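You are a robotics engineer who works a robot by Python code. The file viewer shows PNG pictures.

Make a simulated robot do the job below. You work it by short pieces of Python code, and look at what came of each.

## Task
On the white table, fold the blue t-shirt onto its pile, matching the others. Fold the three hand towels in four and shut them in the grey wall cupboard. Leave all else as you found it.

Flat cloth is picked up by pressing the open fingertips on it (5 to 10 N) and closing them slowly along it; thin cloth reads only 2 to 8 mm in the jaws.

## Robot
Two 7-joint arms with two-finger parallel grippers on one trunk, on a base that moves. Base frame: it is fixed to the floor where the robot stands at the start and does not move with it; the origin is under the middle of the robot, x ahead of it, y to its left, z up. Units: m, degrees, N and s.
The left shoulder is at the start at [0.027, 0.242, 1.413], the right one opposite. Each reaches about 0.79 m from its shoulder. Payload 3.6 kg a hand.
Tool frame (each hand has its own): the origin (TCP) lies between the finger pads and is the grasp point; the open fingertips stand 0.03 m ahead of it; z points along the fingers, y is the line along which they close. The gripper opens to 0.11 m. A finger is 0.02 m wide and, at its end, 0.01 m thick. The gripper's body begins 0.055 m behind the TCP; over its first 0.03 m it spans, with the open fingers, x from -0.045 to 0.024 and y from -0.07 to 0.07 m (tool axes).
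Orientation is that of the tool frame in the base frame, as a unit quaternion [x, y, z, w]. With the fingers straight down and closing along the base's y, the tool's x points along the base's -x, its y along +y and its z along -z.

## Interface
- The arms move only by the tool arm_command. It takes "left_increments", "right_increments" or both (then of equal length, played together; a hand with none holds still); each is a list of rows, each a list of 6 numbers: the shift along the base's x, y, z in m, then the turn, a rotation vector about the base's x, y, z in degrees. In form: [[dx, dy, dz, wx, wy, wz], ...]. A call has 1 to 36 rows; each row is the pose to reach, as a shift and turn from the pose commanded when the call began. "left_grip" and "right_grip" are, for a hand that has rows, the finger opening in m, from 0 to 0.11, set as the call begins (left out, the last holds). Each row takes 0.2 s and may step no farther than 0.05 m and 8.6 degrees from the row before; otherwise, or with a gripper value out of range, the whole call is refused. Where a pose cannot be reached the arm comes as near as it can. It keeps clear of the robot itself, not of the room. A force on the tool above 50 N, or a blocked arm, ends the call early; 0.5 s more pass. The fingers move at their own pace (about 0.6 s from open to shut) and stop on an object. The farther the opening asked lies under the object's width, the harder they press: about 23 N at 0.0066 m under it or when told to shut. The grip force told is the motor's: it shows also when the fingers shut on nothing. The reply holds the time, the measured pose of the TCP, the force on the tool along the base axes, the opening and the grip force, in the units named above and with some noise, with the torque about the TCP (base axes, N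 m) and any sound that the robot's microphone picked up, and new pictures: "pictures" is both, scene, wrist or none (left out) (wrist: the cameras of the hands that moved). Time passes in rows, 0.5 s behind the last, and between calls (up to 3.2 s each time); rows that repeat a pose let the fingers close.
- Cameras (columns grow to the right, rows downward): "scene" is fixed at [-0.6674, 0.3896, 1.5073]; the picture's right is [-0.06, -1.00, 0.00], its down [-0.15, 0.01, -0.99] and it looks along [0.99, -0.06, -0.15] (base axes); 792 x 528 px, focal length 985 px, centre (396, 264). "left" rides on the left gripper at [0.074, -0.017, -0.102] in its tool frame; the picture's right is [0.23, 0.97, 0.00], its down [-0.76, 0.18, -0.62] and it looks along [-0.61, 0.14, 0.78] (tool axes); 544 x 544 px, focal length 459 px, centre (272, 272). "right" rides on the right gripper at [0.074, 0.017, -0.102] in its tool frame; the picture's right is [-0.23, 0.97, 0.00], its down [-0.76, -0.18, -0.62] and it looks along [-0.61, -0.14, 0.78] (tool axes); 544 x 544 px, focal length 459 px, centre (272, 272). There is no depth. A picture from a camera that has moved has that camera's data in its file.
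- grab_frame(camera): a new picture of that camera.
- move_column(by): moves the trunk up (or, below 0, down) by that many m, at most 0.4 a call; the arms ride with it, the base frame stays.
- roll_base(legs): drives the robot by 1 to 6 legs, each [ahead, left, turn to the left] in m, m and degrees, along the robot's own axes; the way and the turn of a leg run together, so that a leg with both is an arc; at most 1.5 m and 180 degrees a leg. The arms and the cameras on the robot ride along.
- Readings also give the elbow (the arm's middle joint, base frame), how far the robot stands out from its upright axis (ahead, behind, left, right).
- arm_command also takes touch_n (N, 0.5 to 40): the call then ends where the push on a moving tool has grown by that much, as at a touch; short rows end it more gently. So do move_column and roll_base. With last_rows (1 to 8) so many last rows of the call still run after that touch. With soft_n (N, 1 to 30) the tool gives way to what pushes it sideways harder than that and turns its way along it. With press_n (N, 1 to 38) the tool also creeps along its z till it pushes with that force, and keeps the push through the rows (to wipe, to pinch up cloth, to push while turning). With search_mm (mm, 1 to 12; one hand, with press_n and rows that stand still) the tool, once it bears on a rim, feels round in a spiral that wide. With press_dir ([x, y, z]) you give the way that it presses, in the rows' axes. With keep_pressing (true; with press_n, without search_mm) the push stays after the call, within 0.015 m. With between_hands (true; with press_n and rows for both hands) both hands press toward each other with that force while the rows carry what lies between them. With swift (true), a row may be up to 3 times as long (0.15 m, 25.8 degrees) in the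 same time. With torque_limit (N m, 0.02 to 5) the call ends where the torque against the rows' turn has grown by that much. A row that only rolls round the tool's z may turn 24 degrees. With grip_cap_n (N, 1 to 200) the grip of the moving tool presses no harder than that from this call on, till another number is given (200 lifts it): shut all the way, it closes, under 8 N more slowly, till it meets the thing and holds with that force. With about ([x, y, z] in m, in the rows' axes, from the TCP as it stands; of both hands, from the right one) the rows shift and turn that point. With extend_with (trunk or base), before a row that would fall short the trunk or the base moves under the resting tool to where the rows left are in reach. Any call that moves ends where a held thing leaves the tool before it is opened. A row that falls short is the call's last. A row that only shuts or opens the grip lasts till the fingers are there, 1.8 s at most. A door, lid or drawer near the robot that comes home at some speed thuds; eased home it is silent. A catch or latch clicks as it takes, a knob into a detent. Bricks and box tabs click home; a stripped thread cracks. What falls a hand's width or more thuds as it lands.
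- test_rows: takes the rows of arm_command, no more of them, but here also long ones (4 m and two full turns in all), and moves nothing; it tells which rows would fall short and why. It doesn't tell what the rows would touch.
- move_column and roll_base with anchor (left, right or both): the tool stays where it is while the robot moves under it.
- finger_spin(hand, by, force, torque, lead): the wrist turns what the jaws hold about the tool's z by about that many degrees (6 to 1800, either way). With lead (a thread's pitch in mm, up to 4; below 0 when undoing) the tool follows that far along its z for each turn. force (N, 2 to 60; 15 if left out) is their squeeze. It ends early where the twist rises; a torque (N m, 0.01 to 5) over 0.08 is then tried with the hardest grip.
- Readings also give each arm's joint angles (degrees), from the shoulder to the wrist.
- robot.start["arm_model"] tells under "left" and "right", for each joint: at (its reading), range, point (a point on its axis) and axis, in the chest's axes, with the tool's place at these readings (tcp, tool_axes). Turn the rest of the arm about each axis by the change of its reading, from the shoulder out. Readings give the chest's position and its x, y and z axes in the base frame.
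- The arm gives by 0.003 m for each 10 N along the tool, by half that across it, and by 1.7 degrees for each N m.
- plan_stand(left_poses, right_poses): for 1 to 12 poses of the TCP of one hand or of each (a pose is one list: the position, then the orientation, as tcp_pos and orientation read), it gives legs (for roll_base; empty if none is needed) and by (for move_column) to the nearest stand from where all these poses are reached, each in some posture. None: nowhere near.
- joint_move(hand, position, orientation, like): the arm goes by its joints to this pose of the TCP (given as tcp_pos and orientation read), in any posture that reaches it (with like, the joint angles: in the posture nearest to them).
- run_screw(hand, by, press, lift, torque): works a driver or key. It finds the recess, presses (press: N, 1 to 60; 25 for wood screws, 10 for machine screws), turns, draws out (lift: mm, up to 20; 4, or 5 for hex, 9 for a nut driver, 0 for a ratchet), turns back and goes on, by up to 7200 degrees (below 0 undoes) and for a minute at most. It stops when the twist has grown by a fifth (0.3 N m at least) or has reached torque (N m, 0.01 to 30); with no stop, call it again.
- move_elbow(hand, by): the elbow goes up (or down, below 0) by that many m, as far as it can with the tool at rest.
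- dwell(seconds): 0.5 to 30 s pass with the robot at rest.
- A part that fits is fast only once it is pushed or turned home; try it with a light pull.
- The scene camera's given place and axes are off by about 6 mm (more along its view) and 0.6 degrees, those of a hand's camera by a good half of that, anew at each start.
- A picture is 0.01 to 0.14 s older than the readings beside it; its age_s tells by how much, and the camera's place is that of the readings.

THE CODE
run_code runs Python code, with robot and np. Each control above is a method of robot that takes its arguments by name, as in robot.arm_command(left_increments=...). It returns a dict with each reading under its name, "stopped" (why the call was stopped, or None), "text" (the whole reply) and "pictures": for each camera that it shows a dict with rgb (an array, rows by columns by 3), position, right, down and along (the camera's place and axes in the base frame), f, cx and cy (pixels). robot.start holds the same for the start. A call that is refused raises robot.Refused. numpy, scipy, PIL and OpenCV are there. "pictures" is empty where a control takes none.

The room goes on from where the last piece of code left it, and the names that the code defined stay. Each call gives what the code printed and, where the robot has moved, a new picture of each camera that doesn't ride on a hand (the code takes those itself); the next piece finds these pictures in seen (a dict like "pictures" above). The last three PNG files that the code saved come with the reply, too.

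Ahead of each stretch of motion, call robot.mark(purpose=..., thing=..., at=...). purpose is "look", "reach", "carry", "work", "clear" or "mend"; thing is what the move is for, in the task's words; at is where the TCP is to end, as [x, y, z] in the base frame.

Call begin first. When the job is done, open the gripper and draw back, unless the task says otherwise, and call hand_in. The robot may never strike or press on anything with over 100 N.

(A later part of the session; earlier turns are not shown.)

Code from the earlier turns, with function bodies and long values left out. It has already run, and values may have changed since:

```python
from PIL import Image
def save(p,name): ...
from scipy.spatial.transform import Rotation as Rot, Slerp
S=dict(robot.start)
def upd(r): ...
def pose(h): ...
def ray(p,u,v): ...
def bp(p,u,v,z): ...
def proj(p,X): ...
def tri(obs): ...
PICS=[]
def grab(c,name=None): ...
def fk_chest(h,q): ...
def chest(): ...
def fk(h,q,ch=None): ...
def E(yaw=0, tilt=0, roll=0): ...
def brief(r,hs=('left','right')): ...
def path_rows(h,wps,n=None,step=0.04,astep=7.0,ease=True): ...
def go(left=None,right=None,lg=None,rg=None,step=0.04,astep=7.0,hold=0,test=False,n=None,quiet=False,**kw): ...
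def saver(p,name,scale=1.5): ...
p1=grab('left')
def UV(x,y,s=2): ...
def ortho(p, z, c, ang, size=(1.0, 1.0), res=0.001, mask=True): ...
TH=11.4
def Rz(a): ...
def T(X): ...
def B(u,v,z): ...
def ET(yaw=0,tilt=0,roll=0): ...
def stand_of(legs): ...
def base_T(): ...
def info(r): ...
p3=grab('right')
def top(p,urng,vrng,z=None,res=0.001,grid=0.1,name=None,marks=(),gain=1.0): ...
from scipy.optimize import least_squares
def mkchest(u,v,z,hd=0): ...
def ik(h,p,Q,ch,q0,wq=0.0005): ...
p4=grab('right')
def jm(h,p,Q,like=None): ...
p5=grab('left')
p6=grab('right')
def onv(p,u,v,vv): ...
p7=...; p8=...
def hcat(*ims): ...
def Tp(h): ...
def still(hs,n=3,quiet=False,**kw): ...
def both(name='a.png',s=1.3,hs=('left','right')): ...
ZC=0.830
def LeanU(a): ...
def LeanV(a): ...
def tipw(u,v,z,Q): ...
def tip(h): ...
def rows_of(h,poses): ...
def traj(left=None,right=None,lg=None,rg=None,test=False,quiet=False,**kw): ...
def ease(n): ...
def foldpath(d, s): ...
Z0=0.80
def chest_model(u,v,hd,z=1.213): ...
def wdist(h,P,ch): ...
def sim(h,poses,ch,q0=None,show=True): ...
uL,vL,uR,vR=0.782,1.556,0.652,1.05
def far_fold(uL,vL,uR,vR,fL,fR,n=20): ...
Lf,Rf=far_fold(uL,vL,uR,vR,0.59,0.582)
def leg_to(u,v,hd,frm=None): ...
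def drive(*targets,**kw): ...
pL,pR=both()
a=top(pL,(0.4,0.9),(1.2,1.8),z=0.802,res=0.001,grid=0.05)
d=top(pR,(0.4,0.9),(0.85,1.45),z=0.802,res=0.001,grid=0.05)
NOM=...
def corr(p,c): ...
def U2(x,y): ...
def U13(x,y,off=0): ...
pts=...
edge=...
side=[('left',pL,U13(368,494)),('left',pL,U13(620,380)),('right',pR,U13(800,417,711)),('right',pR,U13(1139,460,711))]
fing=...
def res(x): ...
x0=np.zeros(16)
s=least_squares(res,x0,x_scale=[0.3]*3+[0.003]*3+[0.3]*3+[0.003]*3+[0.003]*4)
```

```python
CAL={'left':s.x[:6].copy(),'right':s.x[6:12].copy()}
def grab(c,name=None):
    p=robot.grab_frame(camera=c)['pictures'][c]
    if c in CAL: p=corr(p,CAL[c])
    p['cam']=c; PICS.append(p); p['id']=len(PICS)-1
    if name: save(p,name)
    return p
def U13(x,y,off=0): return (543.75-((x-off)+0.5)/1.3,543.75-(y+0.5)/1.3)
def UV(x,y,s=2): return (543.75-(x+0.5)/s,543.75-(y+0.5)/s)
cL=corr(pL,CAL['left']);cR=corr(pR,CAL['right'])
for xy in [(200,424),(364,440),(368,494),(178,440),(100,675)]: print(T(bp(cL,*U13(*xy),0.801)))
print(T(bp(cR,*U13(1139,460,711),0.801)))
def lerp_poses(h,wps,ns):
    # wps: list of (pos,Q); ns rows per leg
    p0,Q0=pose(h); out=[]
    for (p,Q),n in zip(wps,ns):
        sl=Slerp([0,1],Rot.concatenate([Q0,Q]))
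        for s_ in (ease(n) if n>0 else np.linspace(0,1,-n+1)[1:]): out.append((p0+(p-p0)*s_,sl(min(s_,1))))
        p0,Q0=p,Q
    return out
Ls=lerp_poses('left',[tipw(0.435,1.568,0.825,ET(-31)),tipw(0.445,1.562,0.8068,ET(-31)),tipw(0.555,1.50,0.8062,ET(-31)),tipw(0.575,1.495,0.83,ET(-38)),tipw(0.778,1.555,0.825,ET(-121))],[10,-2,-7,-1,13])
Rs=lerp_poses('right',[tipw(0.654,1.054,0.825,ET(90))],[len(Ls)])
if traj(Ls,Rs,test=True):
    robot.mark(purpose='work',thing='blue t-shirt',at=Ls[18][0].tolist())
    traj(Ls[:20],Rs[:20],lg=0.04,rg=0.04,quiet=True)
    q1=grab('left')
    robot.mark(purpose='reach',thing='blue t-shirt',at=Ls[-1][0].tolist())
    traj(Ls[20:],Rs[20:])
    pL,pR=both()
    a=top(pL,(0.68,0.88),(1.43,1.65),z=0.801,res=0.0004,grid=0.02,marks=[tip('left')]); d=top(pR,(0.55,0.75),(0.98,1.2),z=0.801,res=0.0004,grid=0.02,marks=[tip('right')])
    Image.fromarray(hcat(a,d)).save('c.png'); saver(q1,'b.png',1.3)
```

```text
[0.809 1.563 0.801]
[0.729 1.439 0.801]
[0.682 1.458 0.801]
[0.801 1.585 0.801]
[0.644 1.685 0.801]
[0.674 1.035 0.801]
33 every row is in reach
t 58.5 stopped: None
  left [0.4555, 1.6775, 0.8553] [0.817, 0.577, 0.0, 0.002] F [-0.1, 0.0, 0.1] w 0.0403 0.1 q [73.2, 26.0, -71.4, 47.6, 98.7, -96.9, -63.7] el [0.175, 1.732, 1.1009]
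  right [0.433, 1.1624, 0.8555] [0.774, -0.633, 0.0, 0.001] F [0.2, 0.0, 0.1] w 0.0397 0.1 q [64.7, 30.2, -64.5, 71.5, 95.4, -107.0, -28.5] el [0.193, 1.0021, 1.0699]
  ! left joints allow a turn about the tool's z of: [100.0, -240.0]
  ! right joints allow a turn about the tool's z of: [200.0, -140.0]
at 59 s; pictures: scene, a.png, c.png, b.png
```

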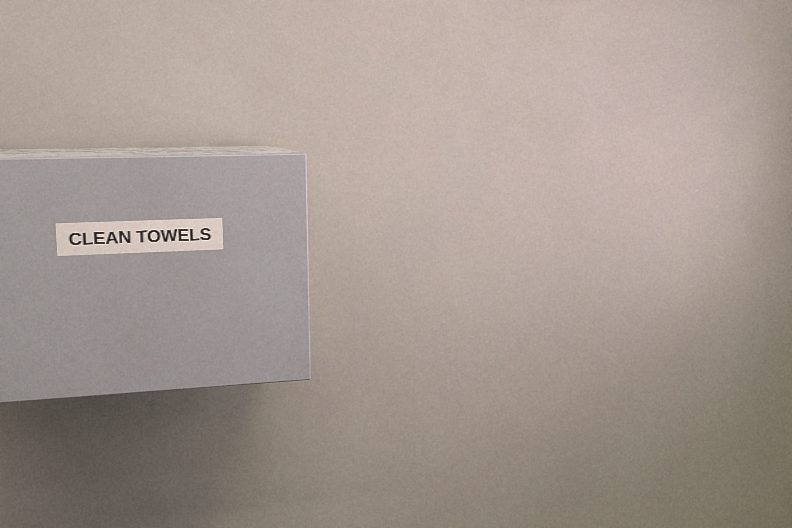

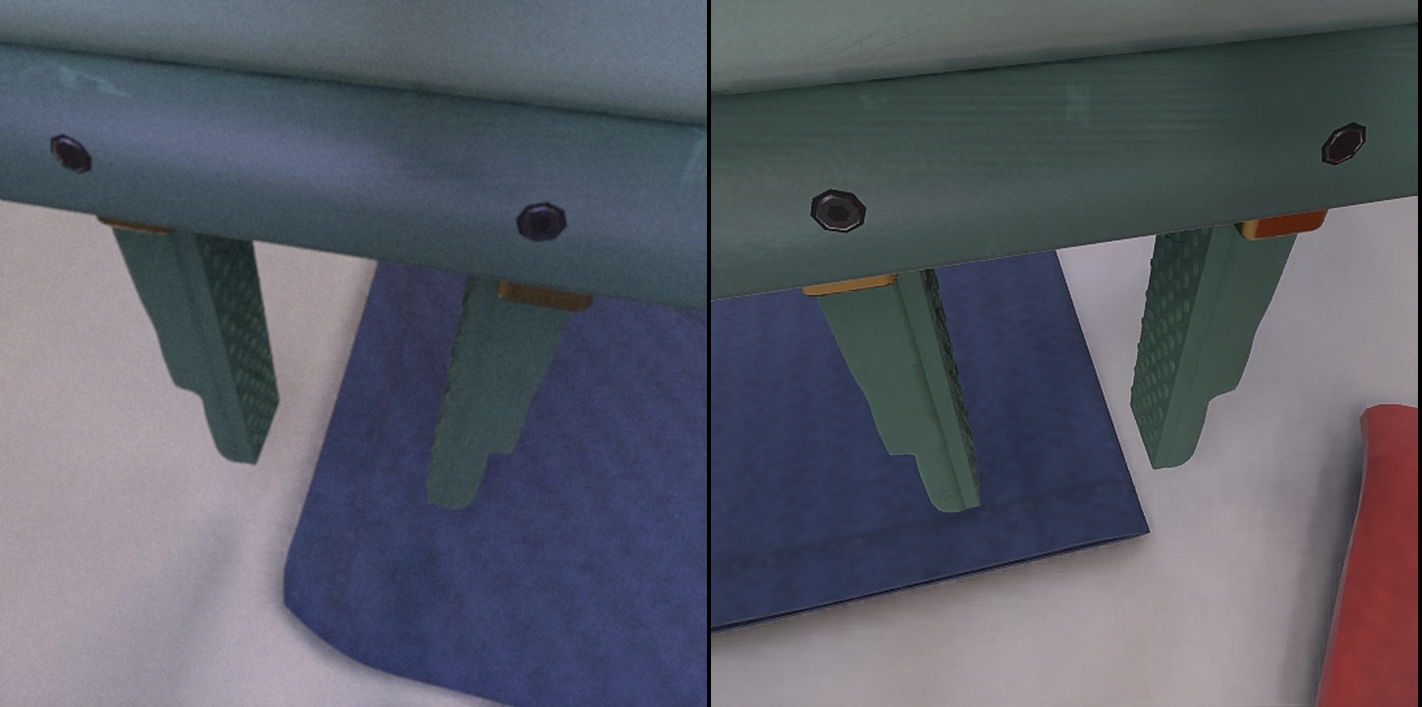

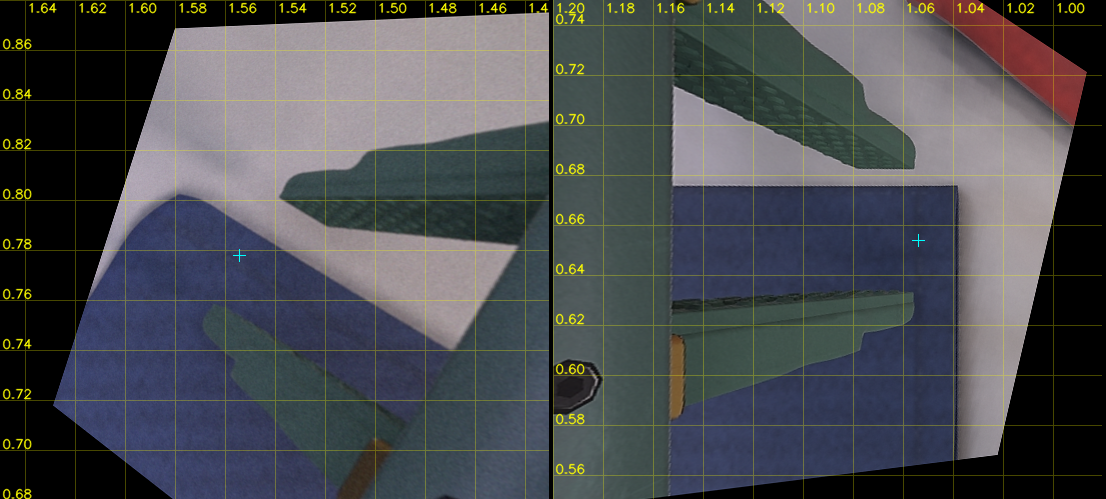

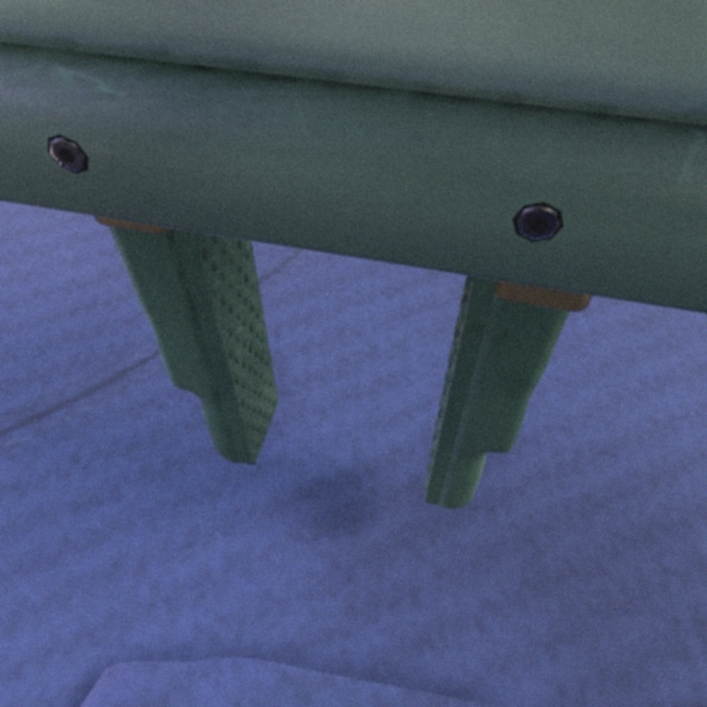

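```python
def pinch(left=None,right=None,press=7,cap=20,hold=4):
    # left/right: (pos,Q) of the TCP just above contact
    hs=[h for h,w in(('left',left),('right',right)) if w is not None]
    go(left=None if left is None else [left],right=None if right is None else [right],step=0.012,press_n=press,hold=hold,quiet=True)
    print('pressed',[(h,tip(h),S[h+'_contact_force']) for h in hs])
    r=still(hs,6,quiet=True,press_n=press,grip_cap_n=cap,**{h+'_grip':0.0 for h in hs})
    print('closed',[(h,tip(h),S[h+'_width'],S[h+'_contact_force']) for h in hs],r['stopped'])
pinch(tipw(0.772,1.566,0.803,ET(-121)),tipw(0.652,1.056,0.803,ET(90)))
pL,pR=both()
a=top(pL,(0.62,0.88),(1.43,1.68),z=0.801,res=0.0005,grid=0.02,marks=[tip('left')]); d=top(pR,(0.5,0.76),(0.98,1.23),z=0.801,res=0.0005,grid=0.02,marks=[tip('right')])
Image.fromarray(hcat(a,d)).save('c.png')
```

```text
pressed [('left', array([0.772, 1.565, 0.8  ]), [1.0, -0.6, 7.0]), ('right', array([0.652, 1.056, 0.8  ]), [1.1, -0.8, 6.7])]
closed [('left', array([0.771, 1.566, 0.8  ]), 0.0035, [-1.3, 0.3, 7.3]), ('right', array([0.651, 1.056, 0.8  ]), 0.0046, [-0.6, 0.0, 5.7])] None
at 63 s; pictures: scene, a.png, c.png
```

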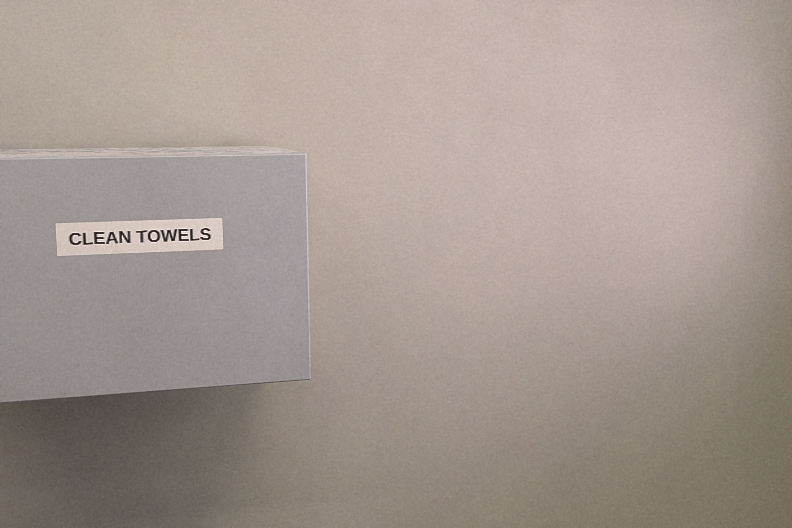

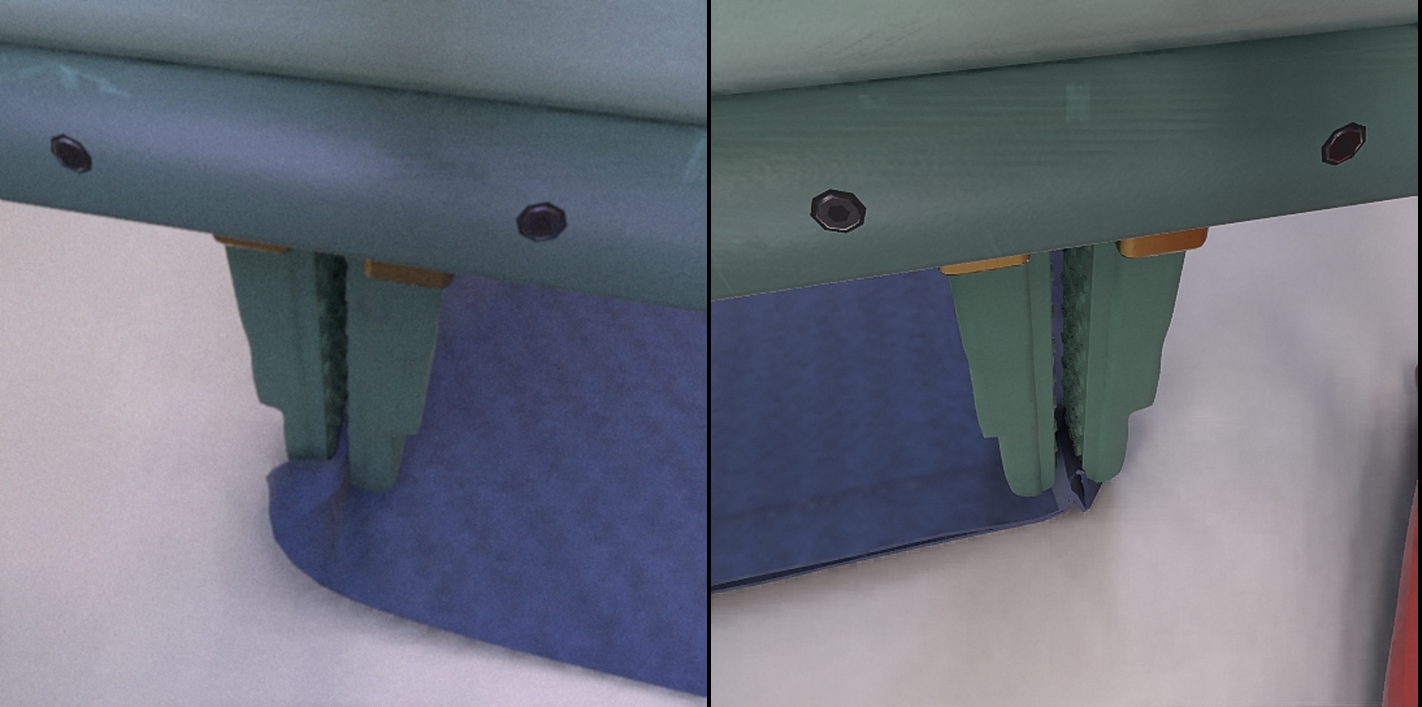

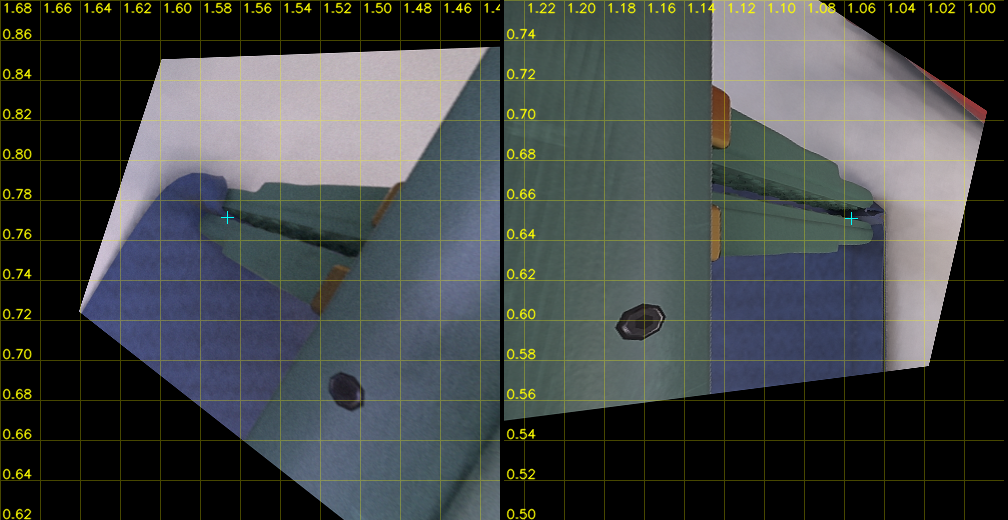

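```python
dL=0.171;dR=0.056;fL=0.771-dL;fR=0.651-dR
Lf=[];Rf=[]
for s in ease(20):
    x,h=foldpath(dL,s); Lf.append(tipw(fL-x,1.566+0.005*s,Z0+max(h,0.014*min(1,s*10)),LeanU(8*s)*ET(-121+62*s)))
    x,h=foldpath(dR,s); Rf.append(tipw(fR-x,1.056,Z0+max(h,0.012*min(1,s*10)),LeanU(25*s)*ET(90)))
if traj(Lf,Rf,test=True):
    robot.mark(purpose='work',thing='blue t-shirt',at=Lf[-1][0].tolist())
    traj(Lf,Rf,grip_cap_n=200)
    pL,pR=both()
    a=top(pL,(0.3,0.62),(1.4,1.7),z=0.805,res=0.0005,grid=0.02,marks=[tip('left')]); d=top(pR,(0.38,0.7),(0.96,1.23),z=0.803,res=0.0005,grid=0.02,marks=[tip('right')])
    Image.fromarray(hcat(a,d)).save('c.png')
```

```text
20 every row is in reach
t 67.9 stopped: None
  left [0.1065, 1.6237, 0.8416] [0.402, 0.913, 0.037, 0.056] F [0.5, 0.6, 0.6] w 0.0035 23.2 q [50.8, 67.3, -90.4, 142.6, 64.8, -94.4, 58.7] el [-0.0038, 1.8861, 1.104]
  right [0.3075, 1.1394, 0.8361] [0.754, -0.62, 0.136, -0.168] F [0.1, 0.2, 0.8] w 0.0046 21.6 q [39.9, 56.1, -63.1, 119.7, 56.5, -81.6, -11.7] el [0.0709, 0.884, 1.0541]
  ! left joints allow a turn about the tool's z of: [240.0, -110.0]
  ! right joints allow a turn about the tool's z of: [230.0, -170.0]
at 68 s; pictures: scene, a.png, c.png
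```

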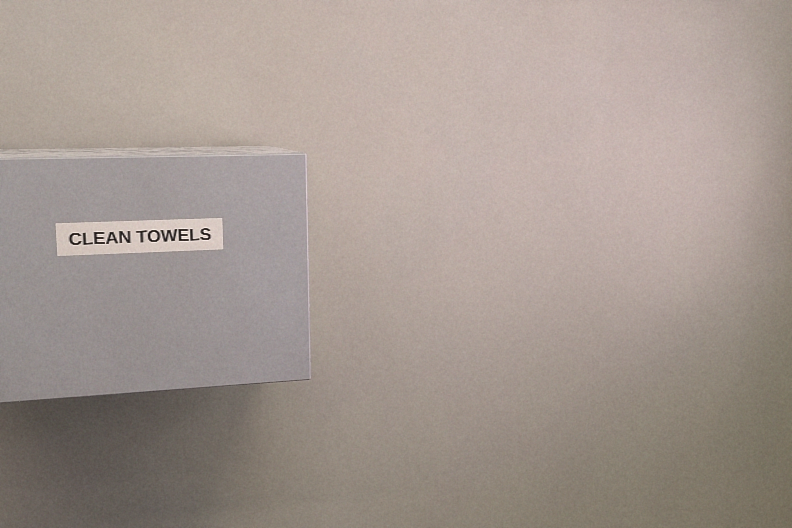

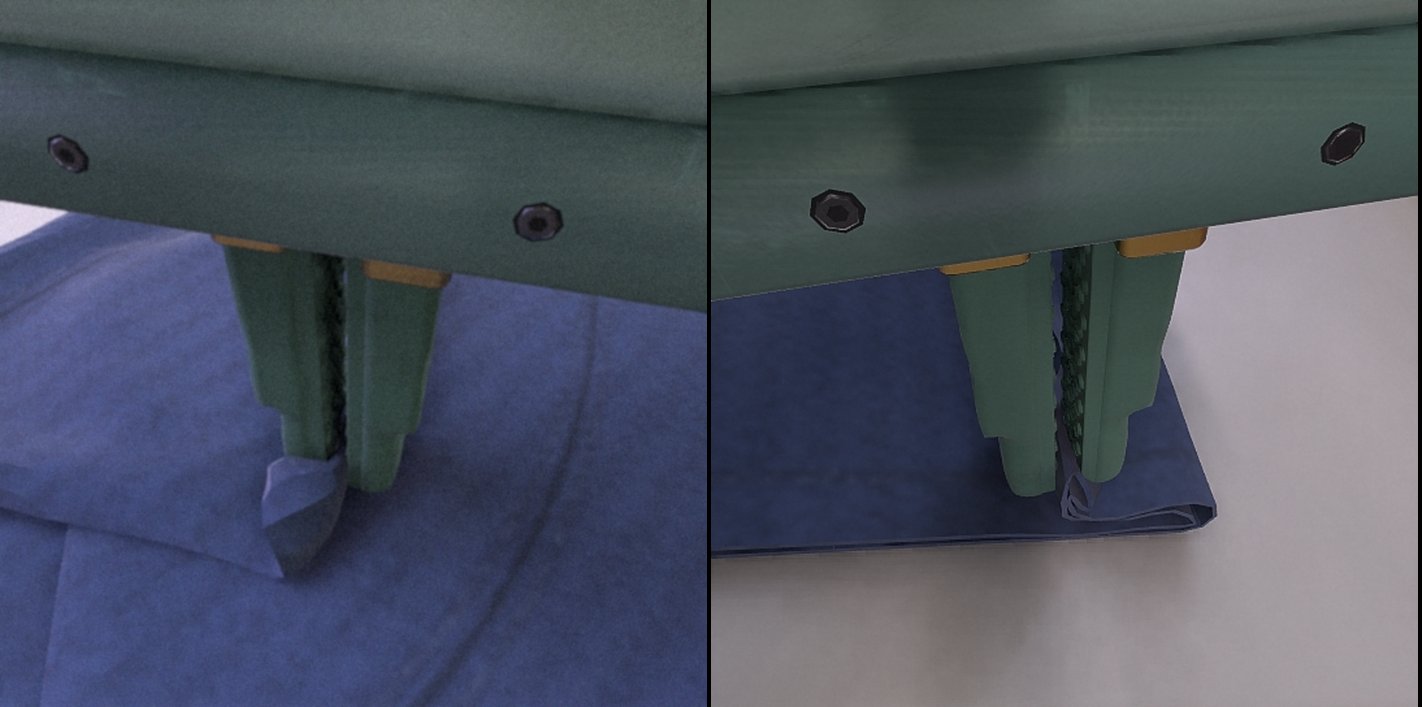

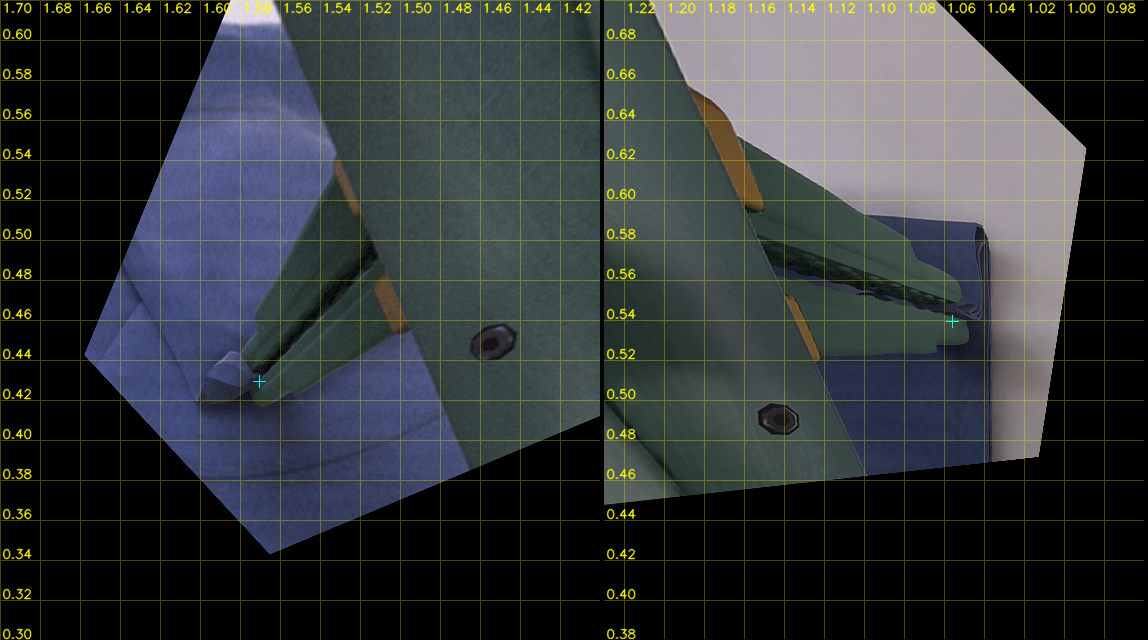

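```python
La=lerp_poses('left',[tipw(0.399,1.571,0.815,LeanU(-2)*ET(-59))],[4]); Ra=lerp_poses('right',[tipw(0.521,1.056,0.812,LeanU(22)*ET(90))],[4])
Ls=[La[-1]];Rs=[Ra[-1]]
for s in np.linspace(0,1,7)[1:]:
    Ls.append(tipw(0.399-0.062*s,1.571-0.025*s,0.815-0.005*min(1,3*s),LeanU(-2-22*s)*ET(-59)))
    Rs.append(tipw(0.521-0.062*s,1.056,0.812-0.004*min(1,3*s),LeanU(22-22*s)*ET(90)))
Ls.append(tipw(0.335,1.545,0.83,LeanU(-27)*ET(-59))); Rs.append(tipw(0.455,1.056,0.83,ET(88)))
Lu=[];Ru=[]
for s in ease(10):
    Lu.append(tipw(0.335+0.135*s,1.545+0.265*s,0.83+0.22*s,LeanU(-27*(1-s))*ET(-59-40*s)))
    Ru.append(tipw(0.455-0.0*s,1.056-0.03*s,0.83+0.26*s,ET(88+8*s)))
if traj(La+Ls+Lu,Ra+Rs+Ru,test=True):
    traj(La,Ra,quiet=True)
    robot.mark(purpose='clear',thing='blue t-shirt',at=Lu[-1][0].tolist())
    traj(Ls,Rs,lg=0.02,rg=0.02,quiet=True)
    traj(Lu,Ru,lg=0.11,rg=0.11)
    pL,pR=both()
    a=top(pL,(0.22,0.7),(1.3,1.85),z=0.805,res=0.0008,grid=0.05); d=top(pR,(0.22,0.7),(0.95,1.5),z=0.803,res=0.0008,grid=0.05)
    Image.fromarray(hcat(a,d)).save('c.png')
```

```text
22 every row is in reach
t 74.7 stopped: None
  left [0.1035, 1.868, 1.0796] [0.693, 0.721, -0.004, -0.001] F [0.0, -0.3, 0.0] w 0.1099 0.1 q [83.1, 109.7, -67.6, 124.2, 138.6, -117.1, -36.1] el [-0.1821, 1.9019, 1.2412]
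  right [0.2431, 1.096, 1.1201] [0.805, -0.593, -0.003, 0.001] F [0.2, 0.1, 0.0] w 0.1099 0.0 q [95.9, 66.0, -67.4, 127.0, 154.9, -136.9, 10.8] el [0.1079, 0.8571, 1.2191]
  ! left joints allow a turn about the tool's z of: [170.0, -260.0]
  ! right joints allow a turn about the tool's z of: [180.0, -190.0]
at 75 s; pictures: scene, a.png, c.png
```

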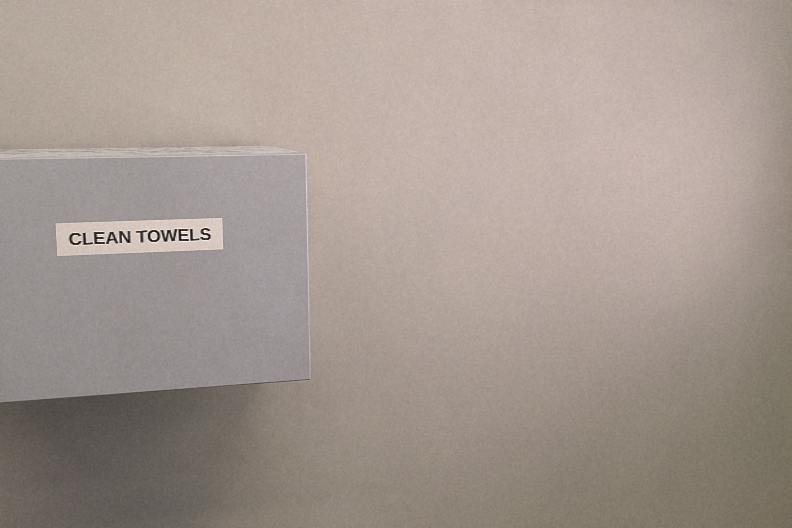

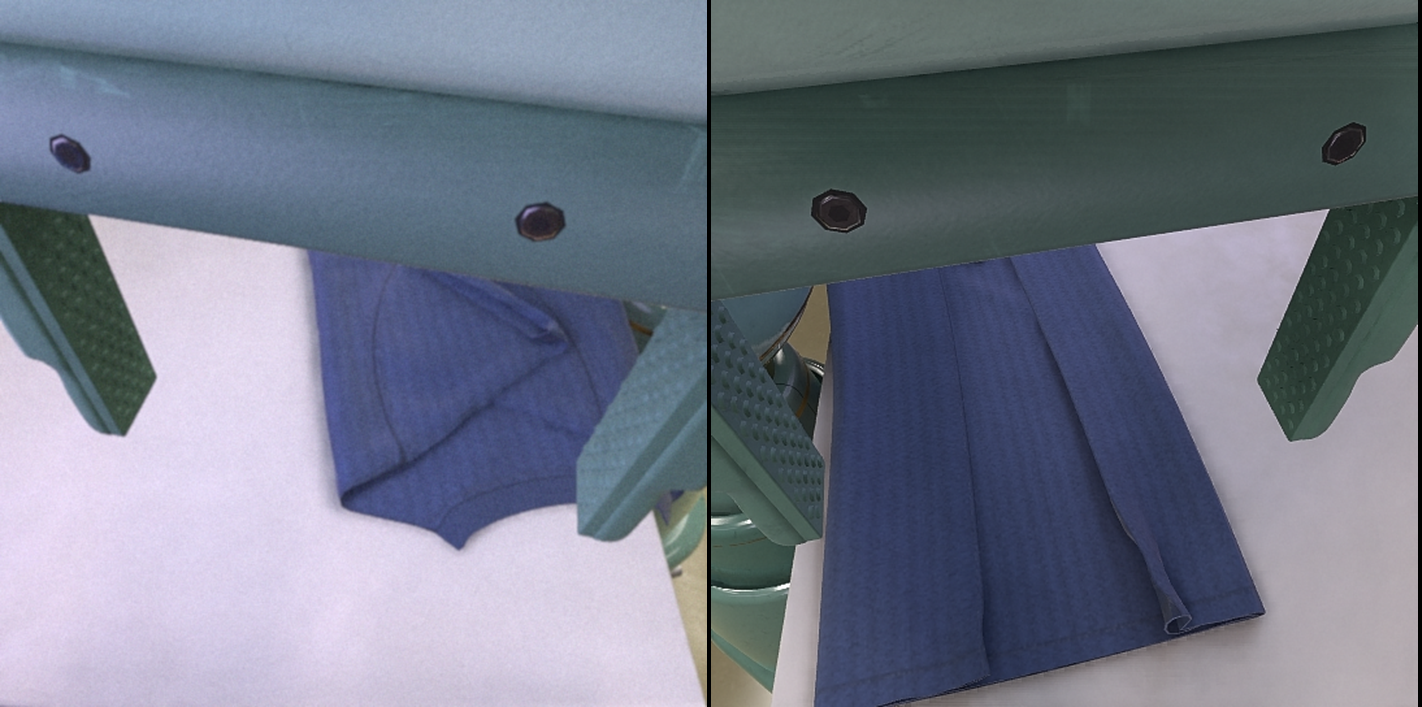

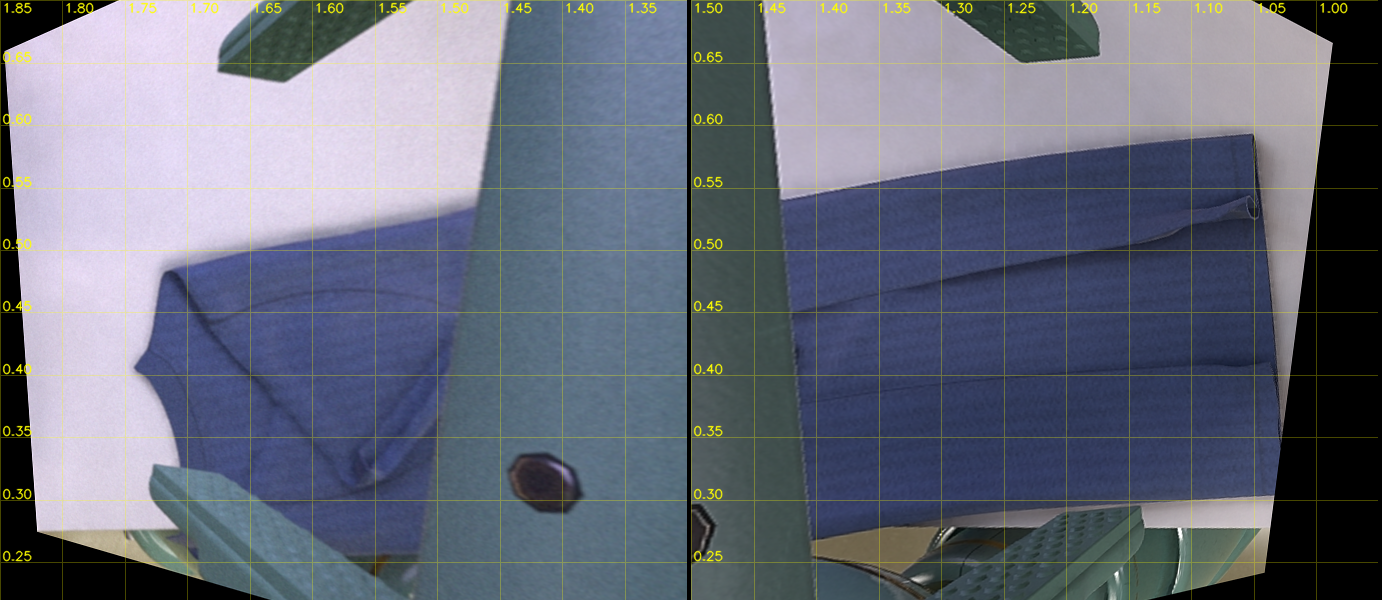

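```python
L=[tipw(0.461,1.700,0.828,ET(-79,15))]; Rr=[tipw(0.533,1.074,0.830,ET(97))]
if 'every row' in go(left=L,right=Rr,test=True):
    robot.mark(purpose='mend',thing='blue t-shirt',at=L[0][0].tolist())
    go(left=L,right=Rr,lg=0.05,rg=0.036)
    pL,pR=both()
    a=top(pL,(0.34,0.56),(1.58,1.8),z=0.804,res=0.0004,grid=0.02,marks=[tip('left')]); d=top(pR,(0.42,0.64),(0.98,1.2),z=0.807,res=0.0004,grid=0.02,marks=[tip('right')])
    Image.fromarray(hcat(a,d)).save('c.png')
```

```text
8 every row is in reach
t 76.8 stopped: None
  left [0.1127, 1.7644, 0.857] [0.553, 0.823, -0.069, 0.107] F [0.2, 0.3, -0.5] w 0.0505 0.0 q [78.2, 96.7, -110.6, 126.5, 91.2, -53.8, -27.4] el [-0.1199, 1.9161, 1.2051]
  right [0.3101, 1.1584, 0.8594] [0.812, -0.584, 0.0, 0.003] F [0.3, 0.1, 0.0] w 0.036 0.1 q [55.2, 45.6, -65.8, 106.5, 96.8, -110.6, -14.6] el [0.1362, 0.928, 1.062]
  ! left joints allow a turn about the tool's z of: [140.0, -200.0]
  ! right joints allow a turn about the tool's z of: [180.0, -160.0]
at 77 s; pictures: scene, a.png, c.png
```

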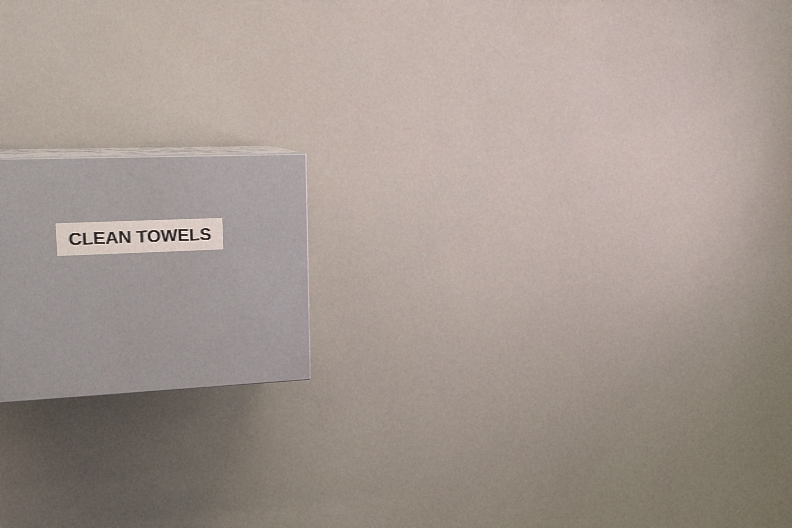

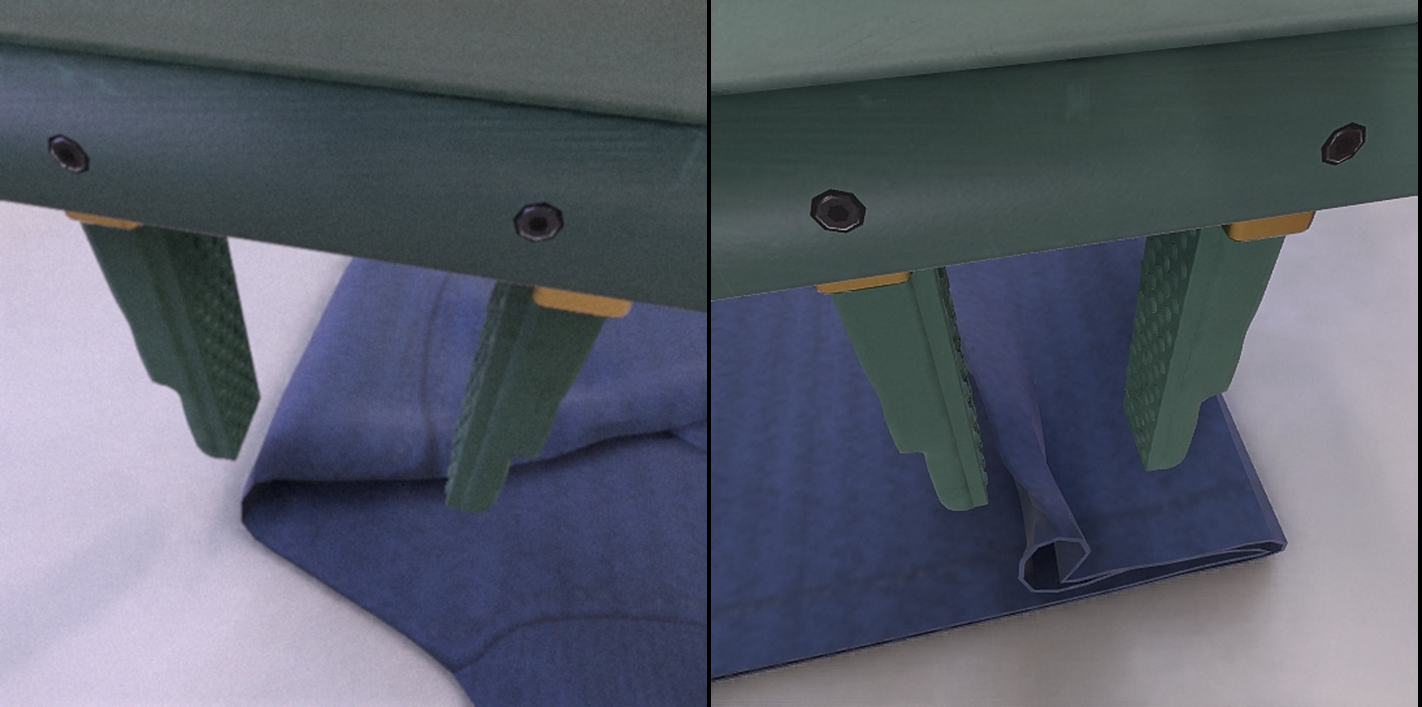

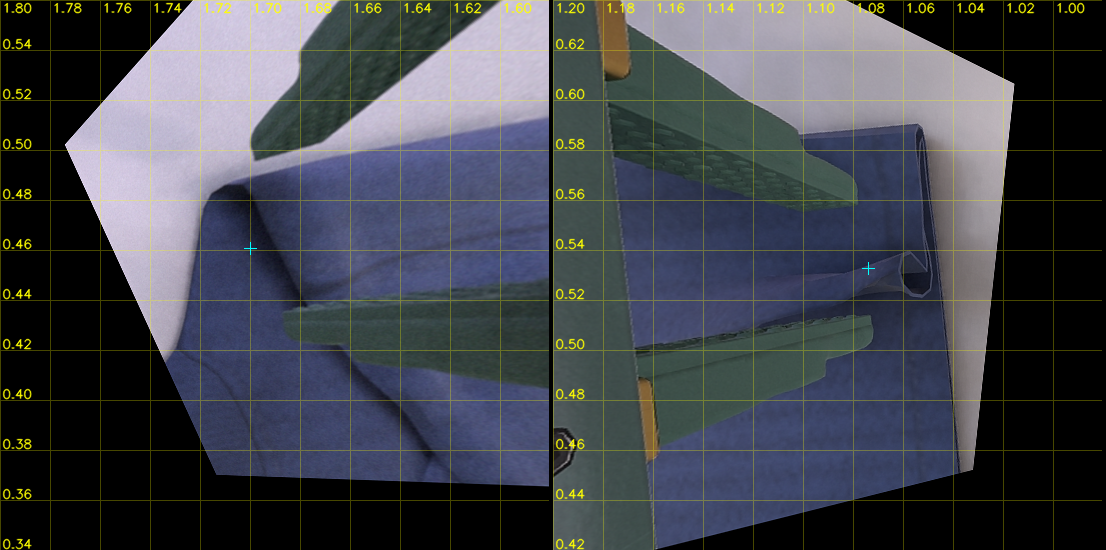

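```python
pinch(left=tipw(0.463,1.702,0.807,ET(-79,15)))
go(right=[tipw(0.531,1.069,0.8048,ET(97))],step=0.012,quiet=True)
still(['right'],4,right_grip=0.0,grip_cap_n=20)
pL,pR=both()
```

```text
pressed [('left', array([0.463, 1.7  , 0.804]), [-0.9, 0.1, 5.8])]
closed [('left', array([0.463, 1.699, 0.804]), 0.0049, [-0.9, 0.6, 7.1])] None
t 84.4 stopped: None
  right [0.3091, 1.1527, 0.8356] [0.814, -0.581, 0.001, 0.001] F [0.2, 0.6, 1.6] w 0.0026 23.3 q [52.1, 45.4, -65.4, 104.3, 92.3, -106.7, -18.9] el [0.1281, 0.9291, 1.052]
  ! right joints allow a turn about the tool's z of: [190.0, -150.0]
at 84 s; pictures: scene, a.png
```

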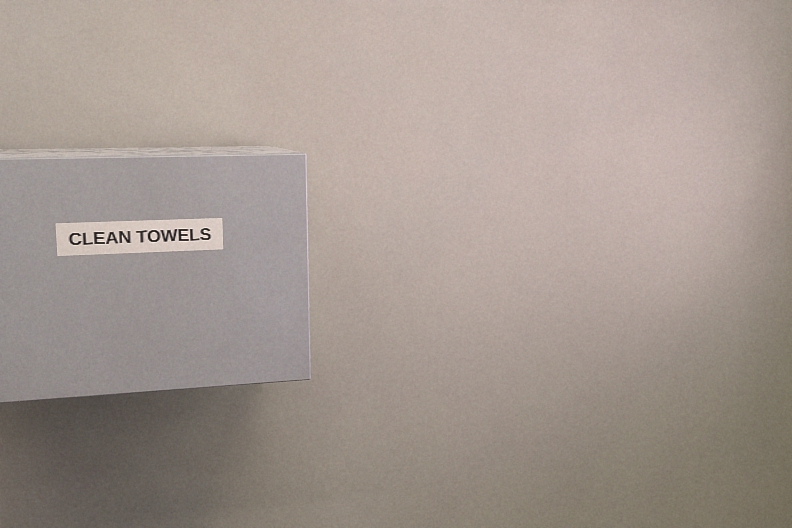

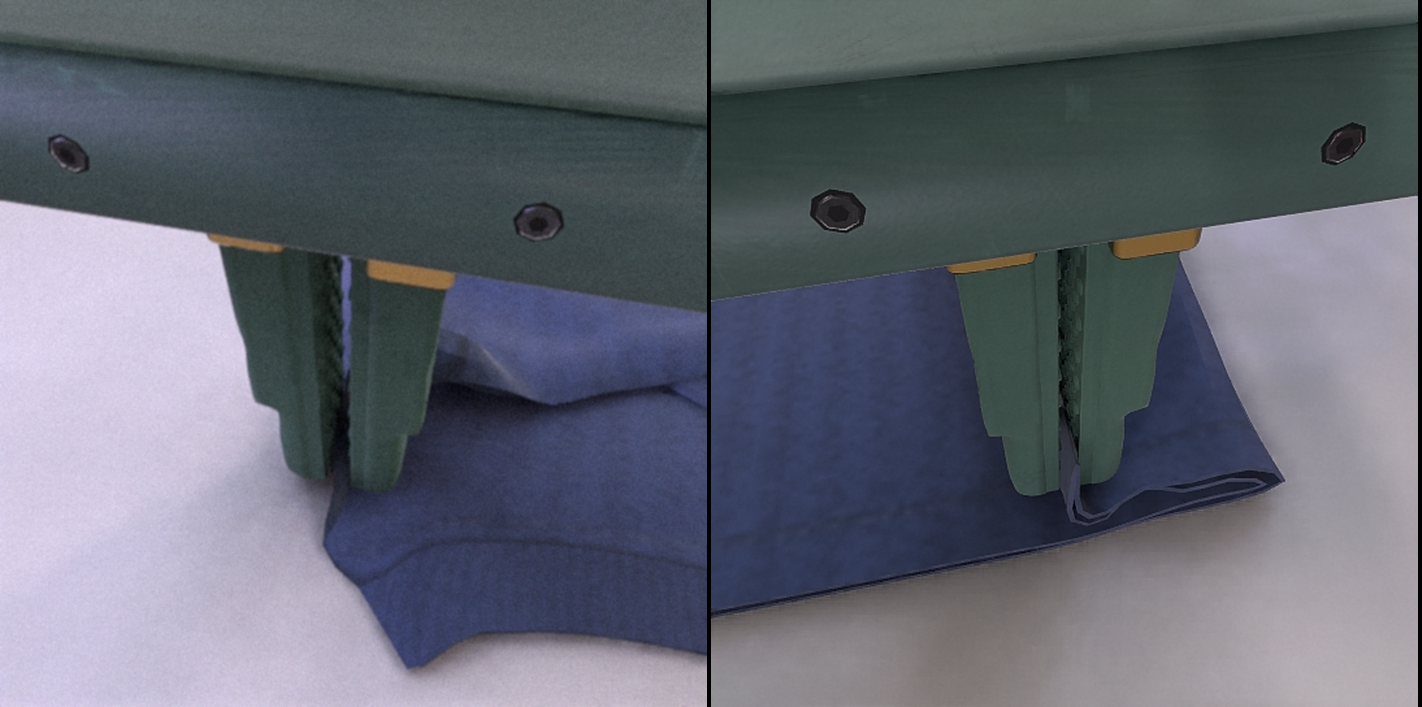

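```python
Ra=lerp_poses('right',[tipw(0.522,1.068,0.813,LeanU(10)*ET(97)),tipw(0.502,1.066,0.8095,LeanU(30)*ET(97))],[-2,-3])
traj(None,Ra,quiet=True)
q1=grab('right')
Rs=lerp_poses('right',[tipw(0.502,1.066,0.8095,LeanU(28)*ET(97)),tipw(0.465,1.062,0.8075,LeanU(10)*ET(97)),tipw(0.455,1.06,0.83,LeanU(4)*ET(97)),tipw(0.43,1.12,0.98,ET(92))],[-1,-4,-1,6])
traj(None,Rs,rg=0.012,quiet=True)
Ld=lerp_poses('left',[tipw(0.472,1.70,0.816,ET(-80,15)),tipw(0.575,1.703,0.816,ET(-90,15))],[-1,8])
traj(Ld,None,grip_cap_n=200)
pL,pR=both()
d=top(pR,(0.25,0.65),(1.0,1.45),z=0.803,res=0.0007,grid=0.05); a=top(pL,(0.35,0.75),(1.5,1.8),z=0.803,res=0.0007,grid=0.05)
Image.fromarray(hcat(a,d)).save('c.png')
```

```text
t 91.1 stopped: None
  left [0.2258, 1.7913, 0.8429] [0.628, 0.767, -0.083, 0.101] F [0.3, 0.2, -0.3] w 0.0046 23.0 q [78.8, 78.4, -103.6, 101.1, 111.5, -61.3, -48.3] el [-0.0231, 1.908, 1.176]
  ! left joints allow a turn about the tool's z of: [120.0, -220.0]
at 91 s; pictures: scene, a.png, c.png
```

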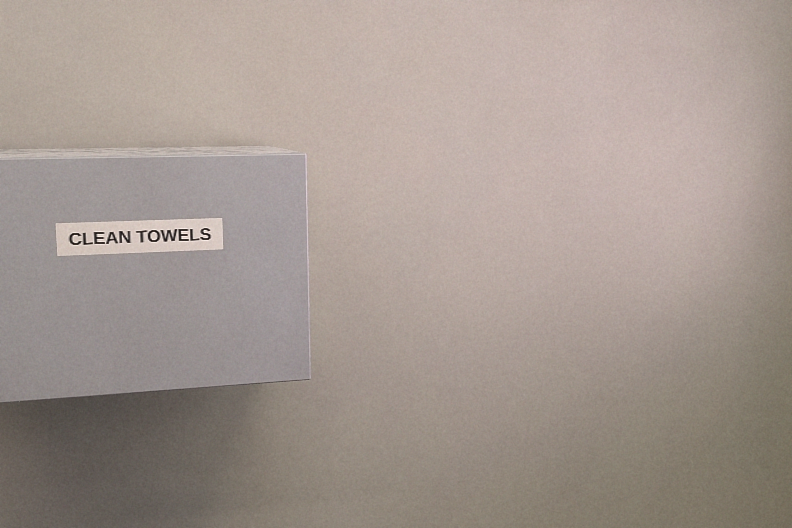

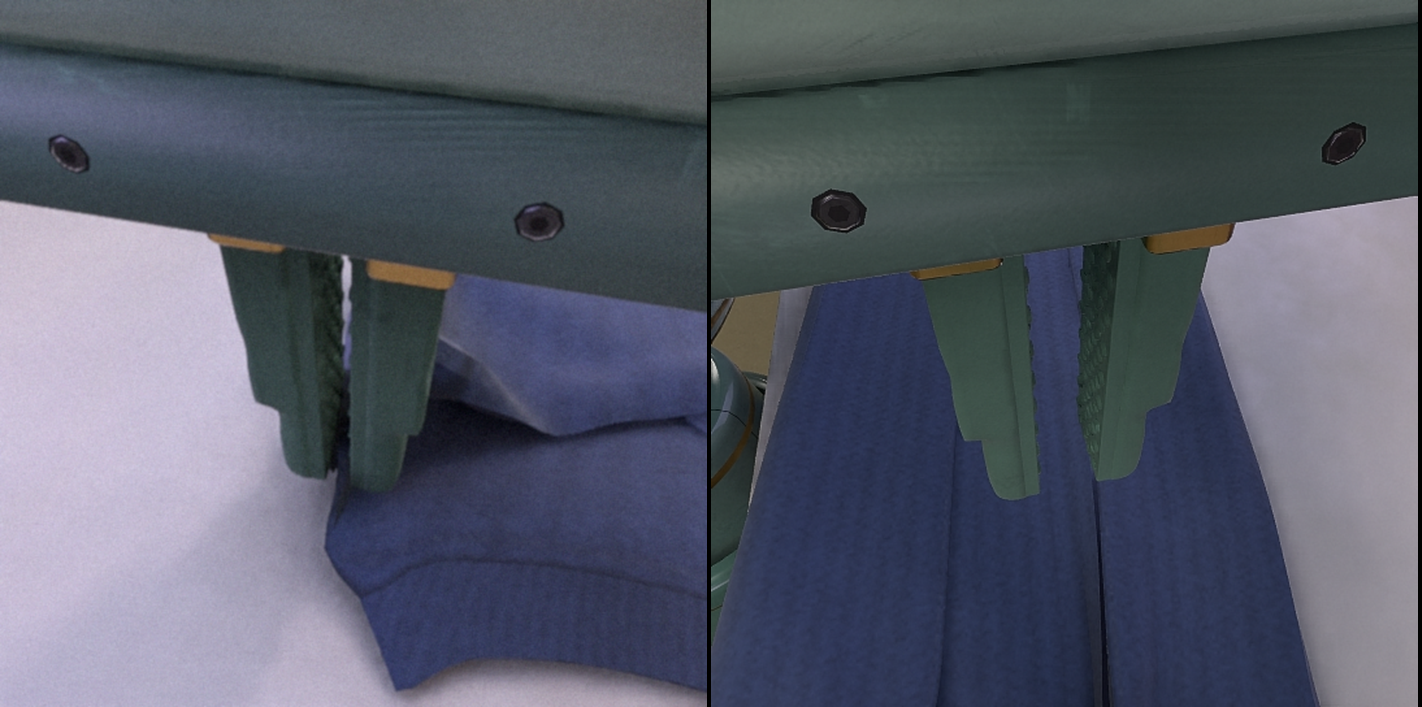

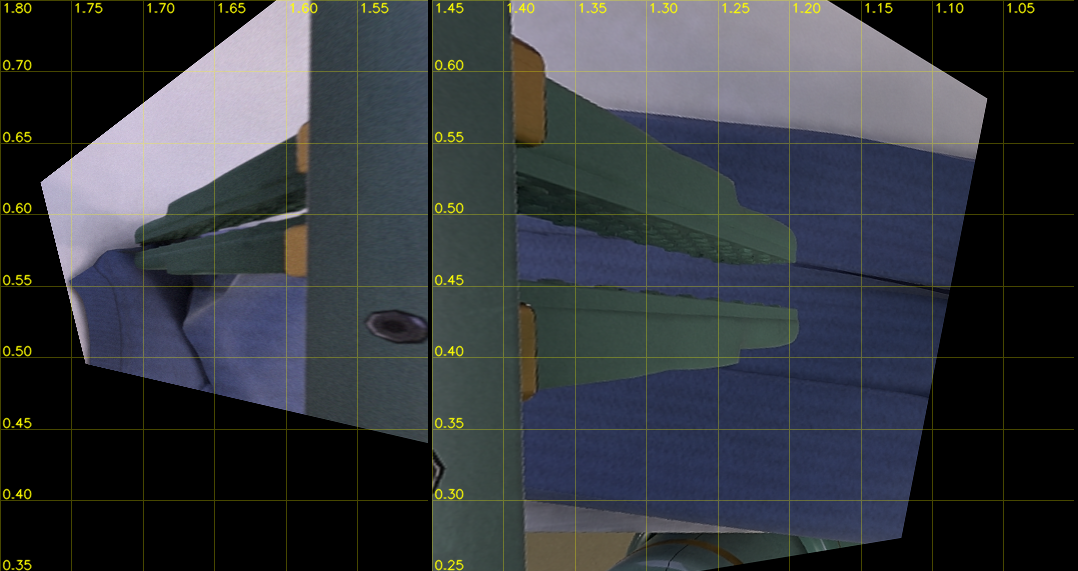

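```python
robot.mark(purpose='mend',thing='blue t-shirt',at=B(0.55,1.09,0.834).tolist())
go(right=[tipw(0.485,1.10,0.83,ET(90)),tipw(0.485,1.10,0.806,ET(90))],step=0.03,rg=0.03,quiet=True)
p_,Q_=pose('right')
rows=[[0]*6]*2+[[*(B(0.062,-0.004,0)*s),0,0,0] for s in ease(6)]
r=upd(robot.arm_command(right_increments=rows,press_n=3)); brief(r,['right'])
go(right=[tipw(0.545,1.096,0.84,ET(90)),tipw(0.42,1.12,1.10,ET(88))],rg=0.11)
pR=grab('right'); saver(pR,'a.png',1.3)
top(pR,(0.25,0.7),(1.0,1.6),z=0.803,res=0.0007,grid=0.05,name='c.png');
```

```text
t 95.3 stopped: None
  right [0.3183, 1.1833, 0.8329] [0.773, -0.634, 0.002, 0.002] F [-0.6, 0.0, 1.9] w 0.0302 0.1 q [52.5, 39.5, -64.9, 101.1, 91.8, -110.0, -8.5] el [0.1419, 0.9549, 1.0391]
  ! right joints allow a turn about the tool's z of: [180.0, -160.0]
t 97.7 stopped: None
  right [0.1906, 1.1812, 1.1287] [0.763, -0.646, 0.001, -0.001] F [0.3, 0.1, -0.1] w 0.1096 0.0 q [104.0, 52.8, -72.4, 136.3, 156.0, -128.7, 36.4] el [0.161, 0.902, 1.2459]
  ! right joints allow a turn about the tool's z of: [190.0, -220.0]
at 98 s; pictures: scene, a.png, c.png
```

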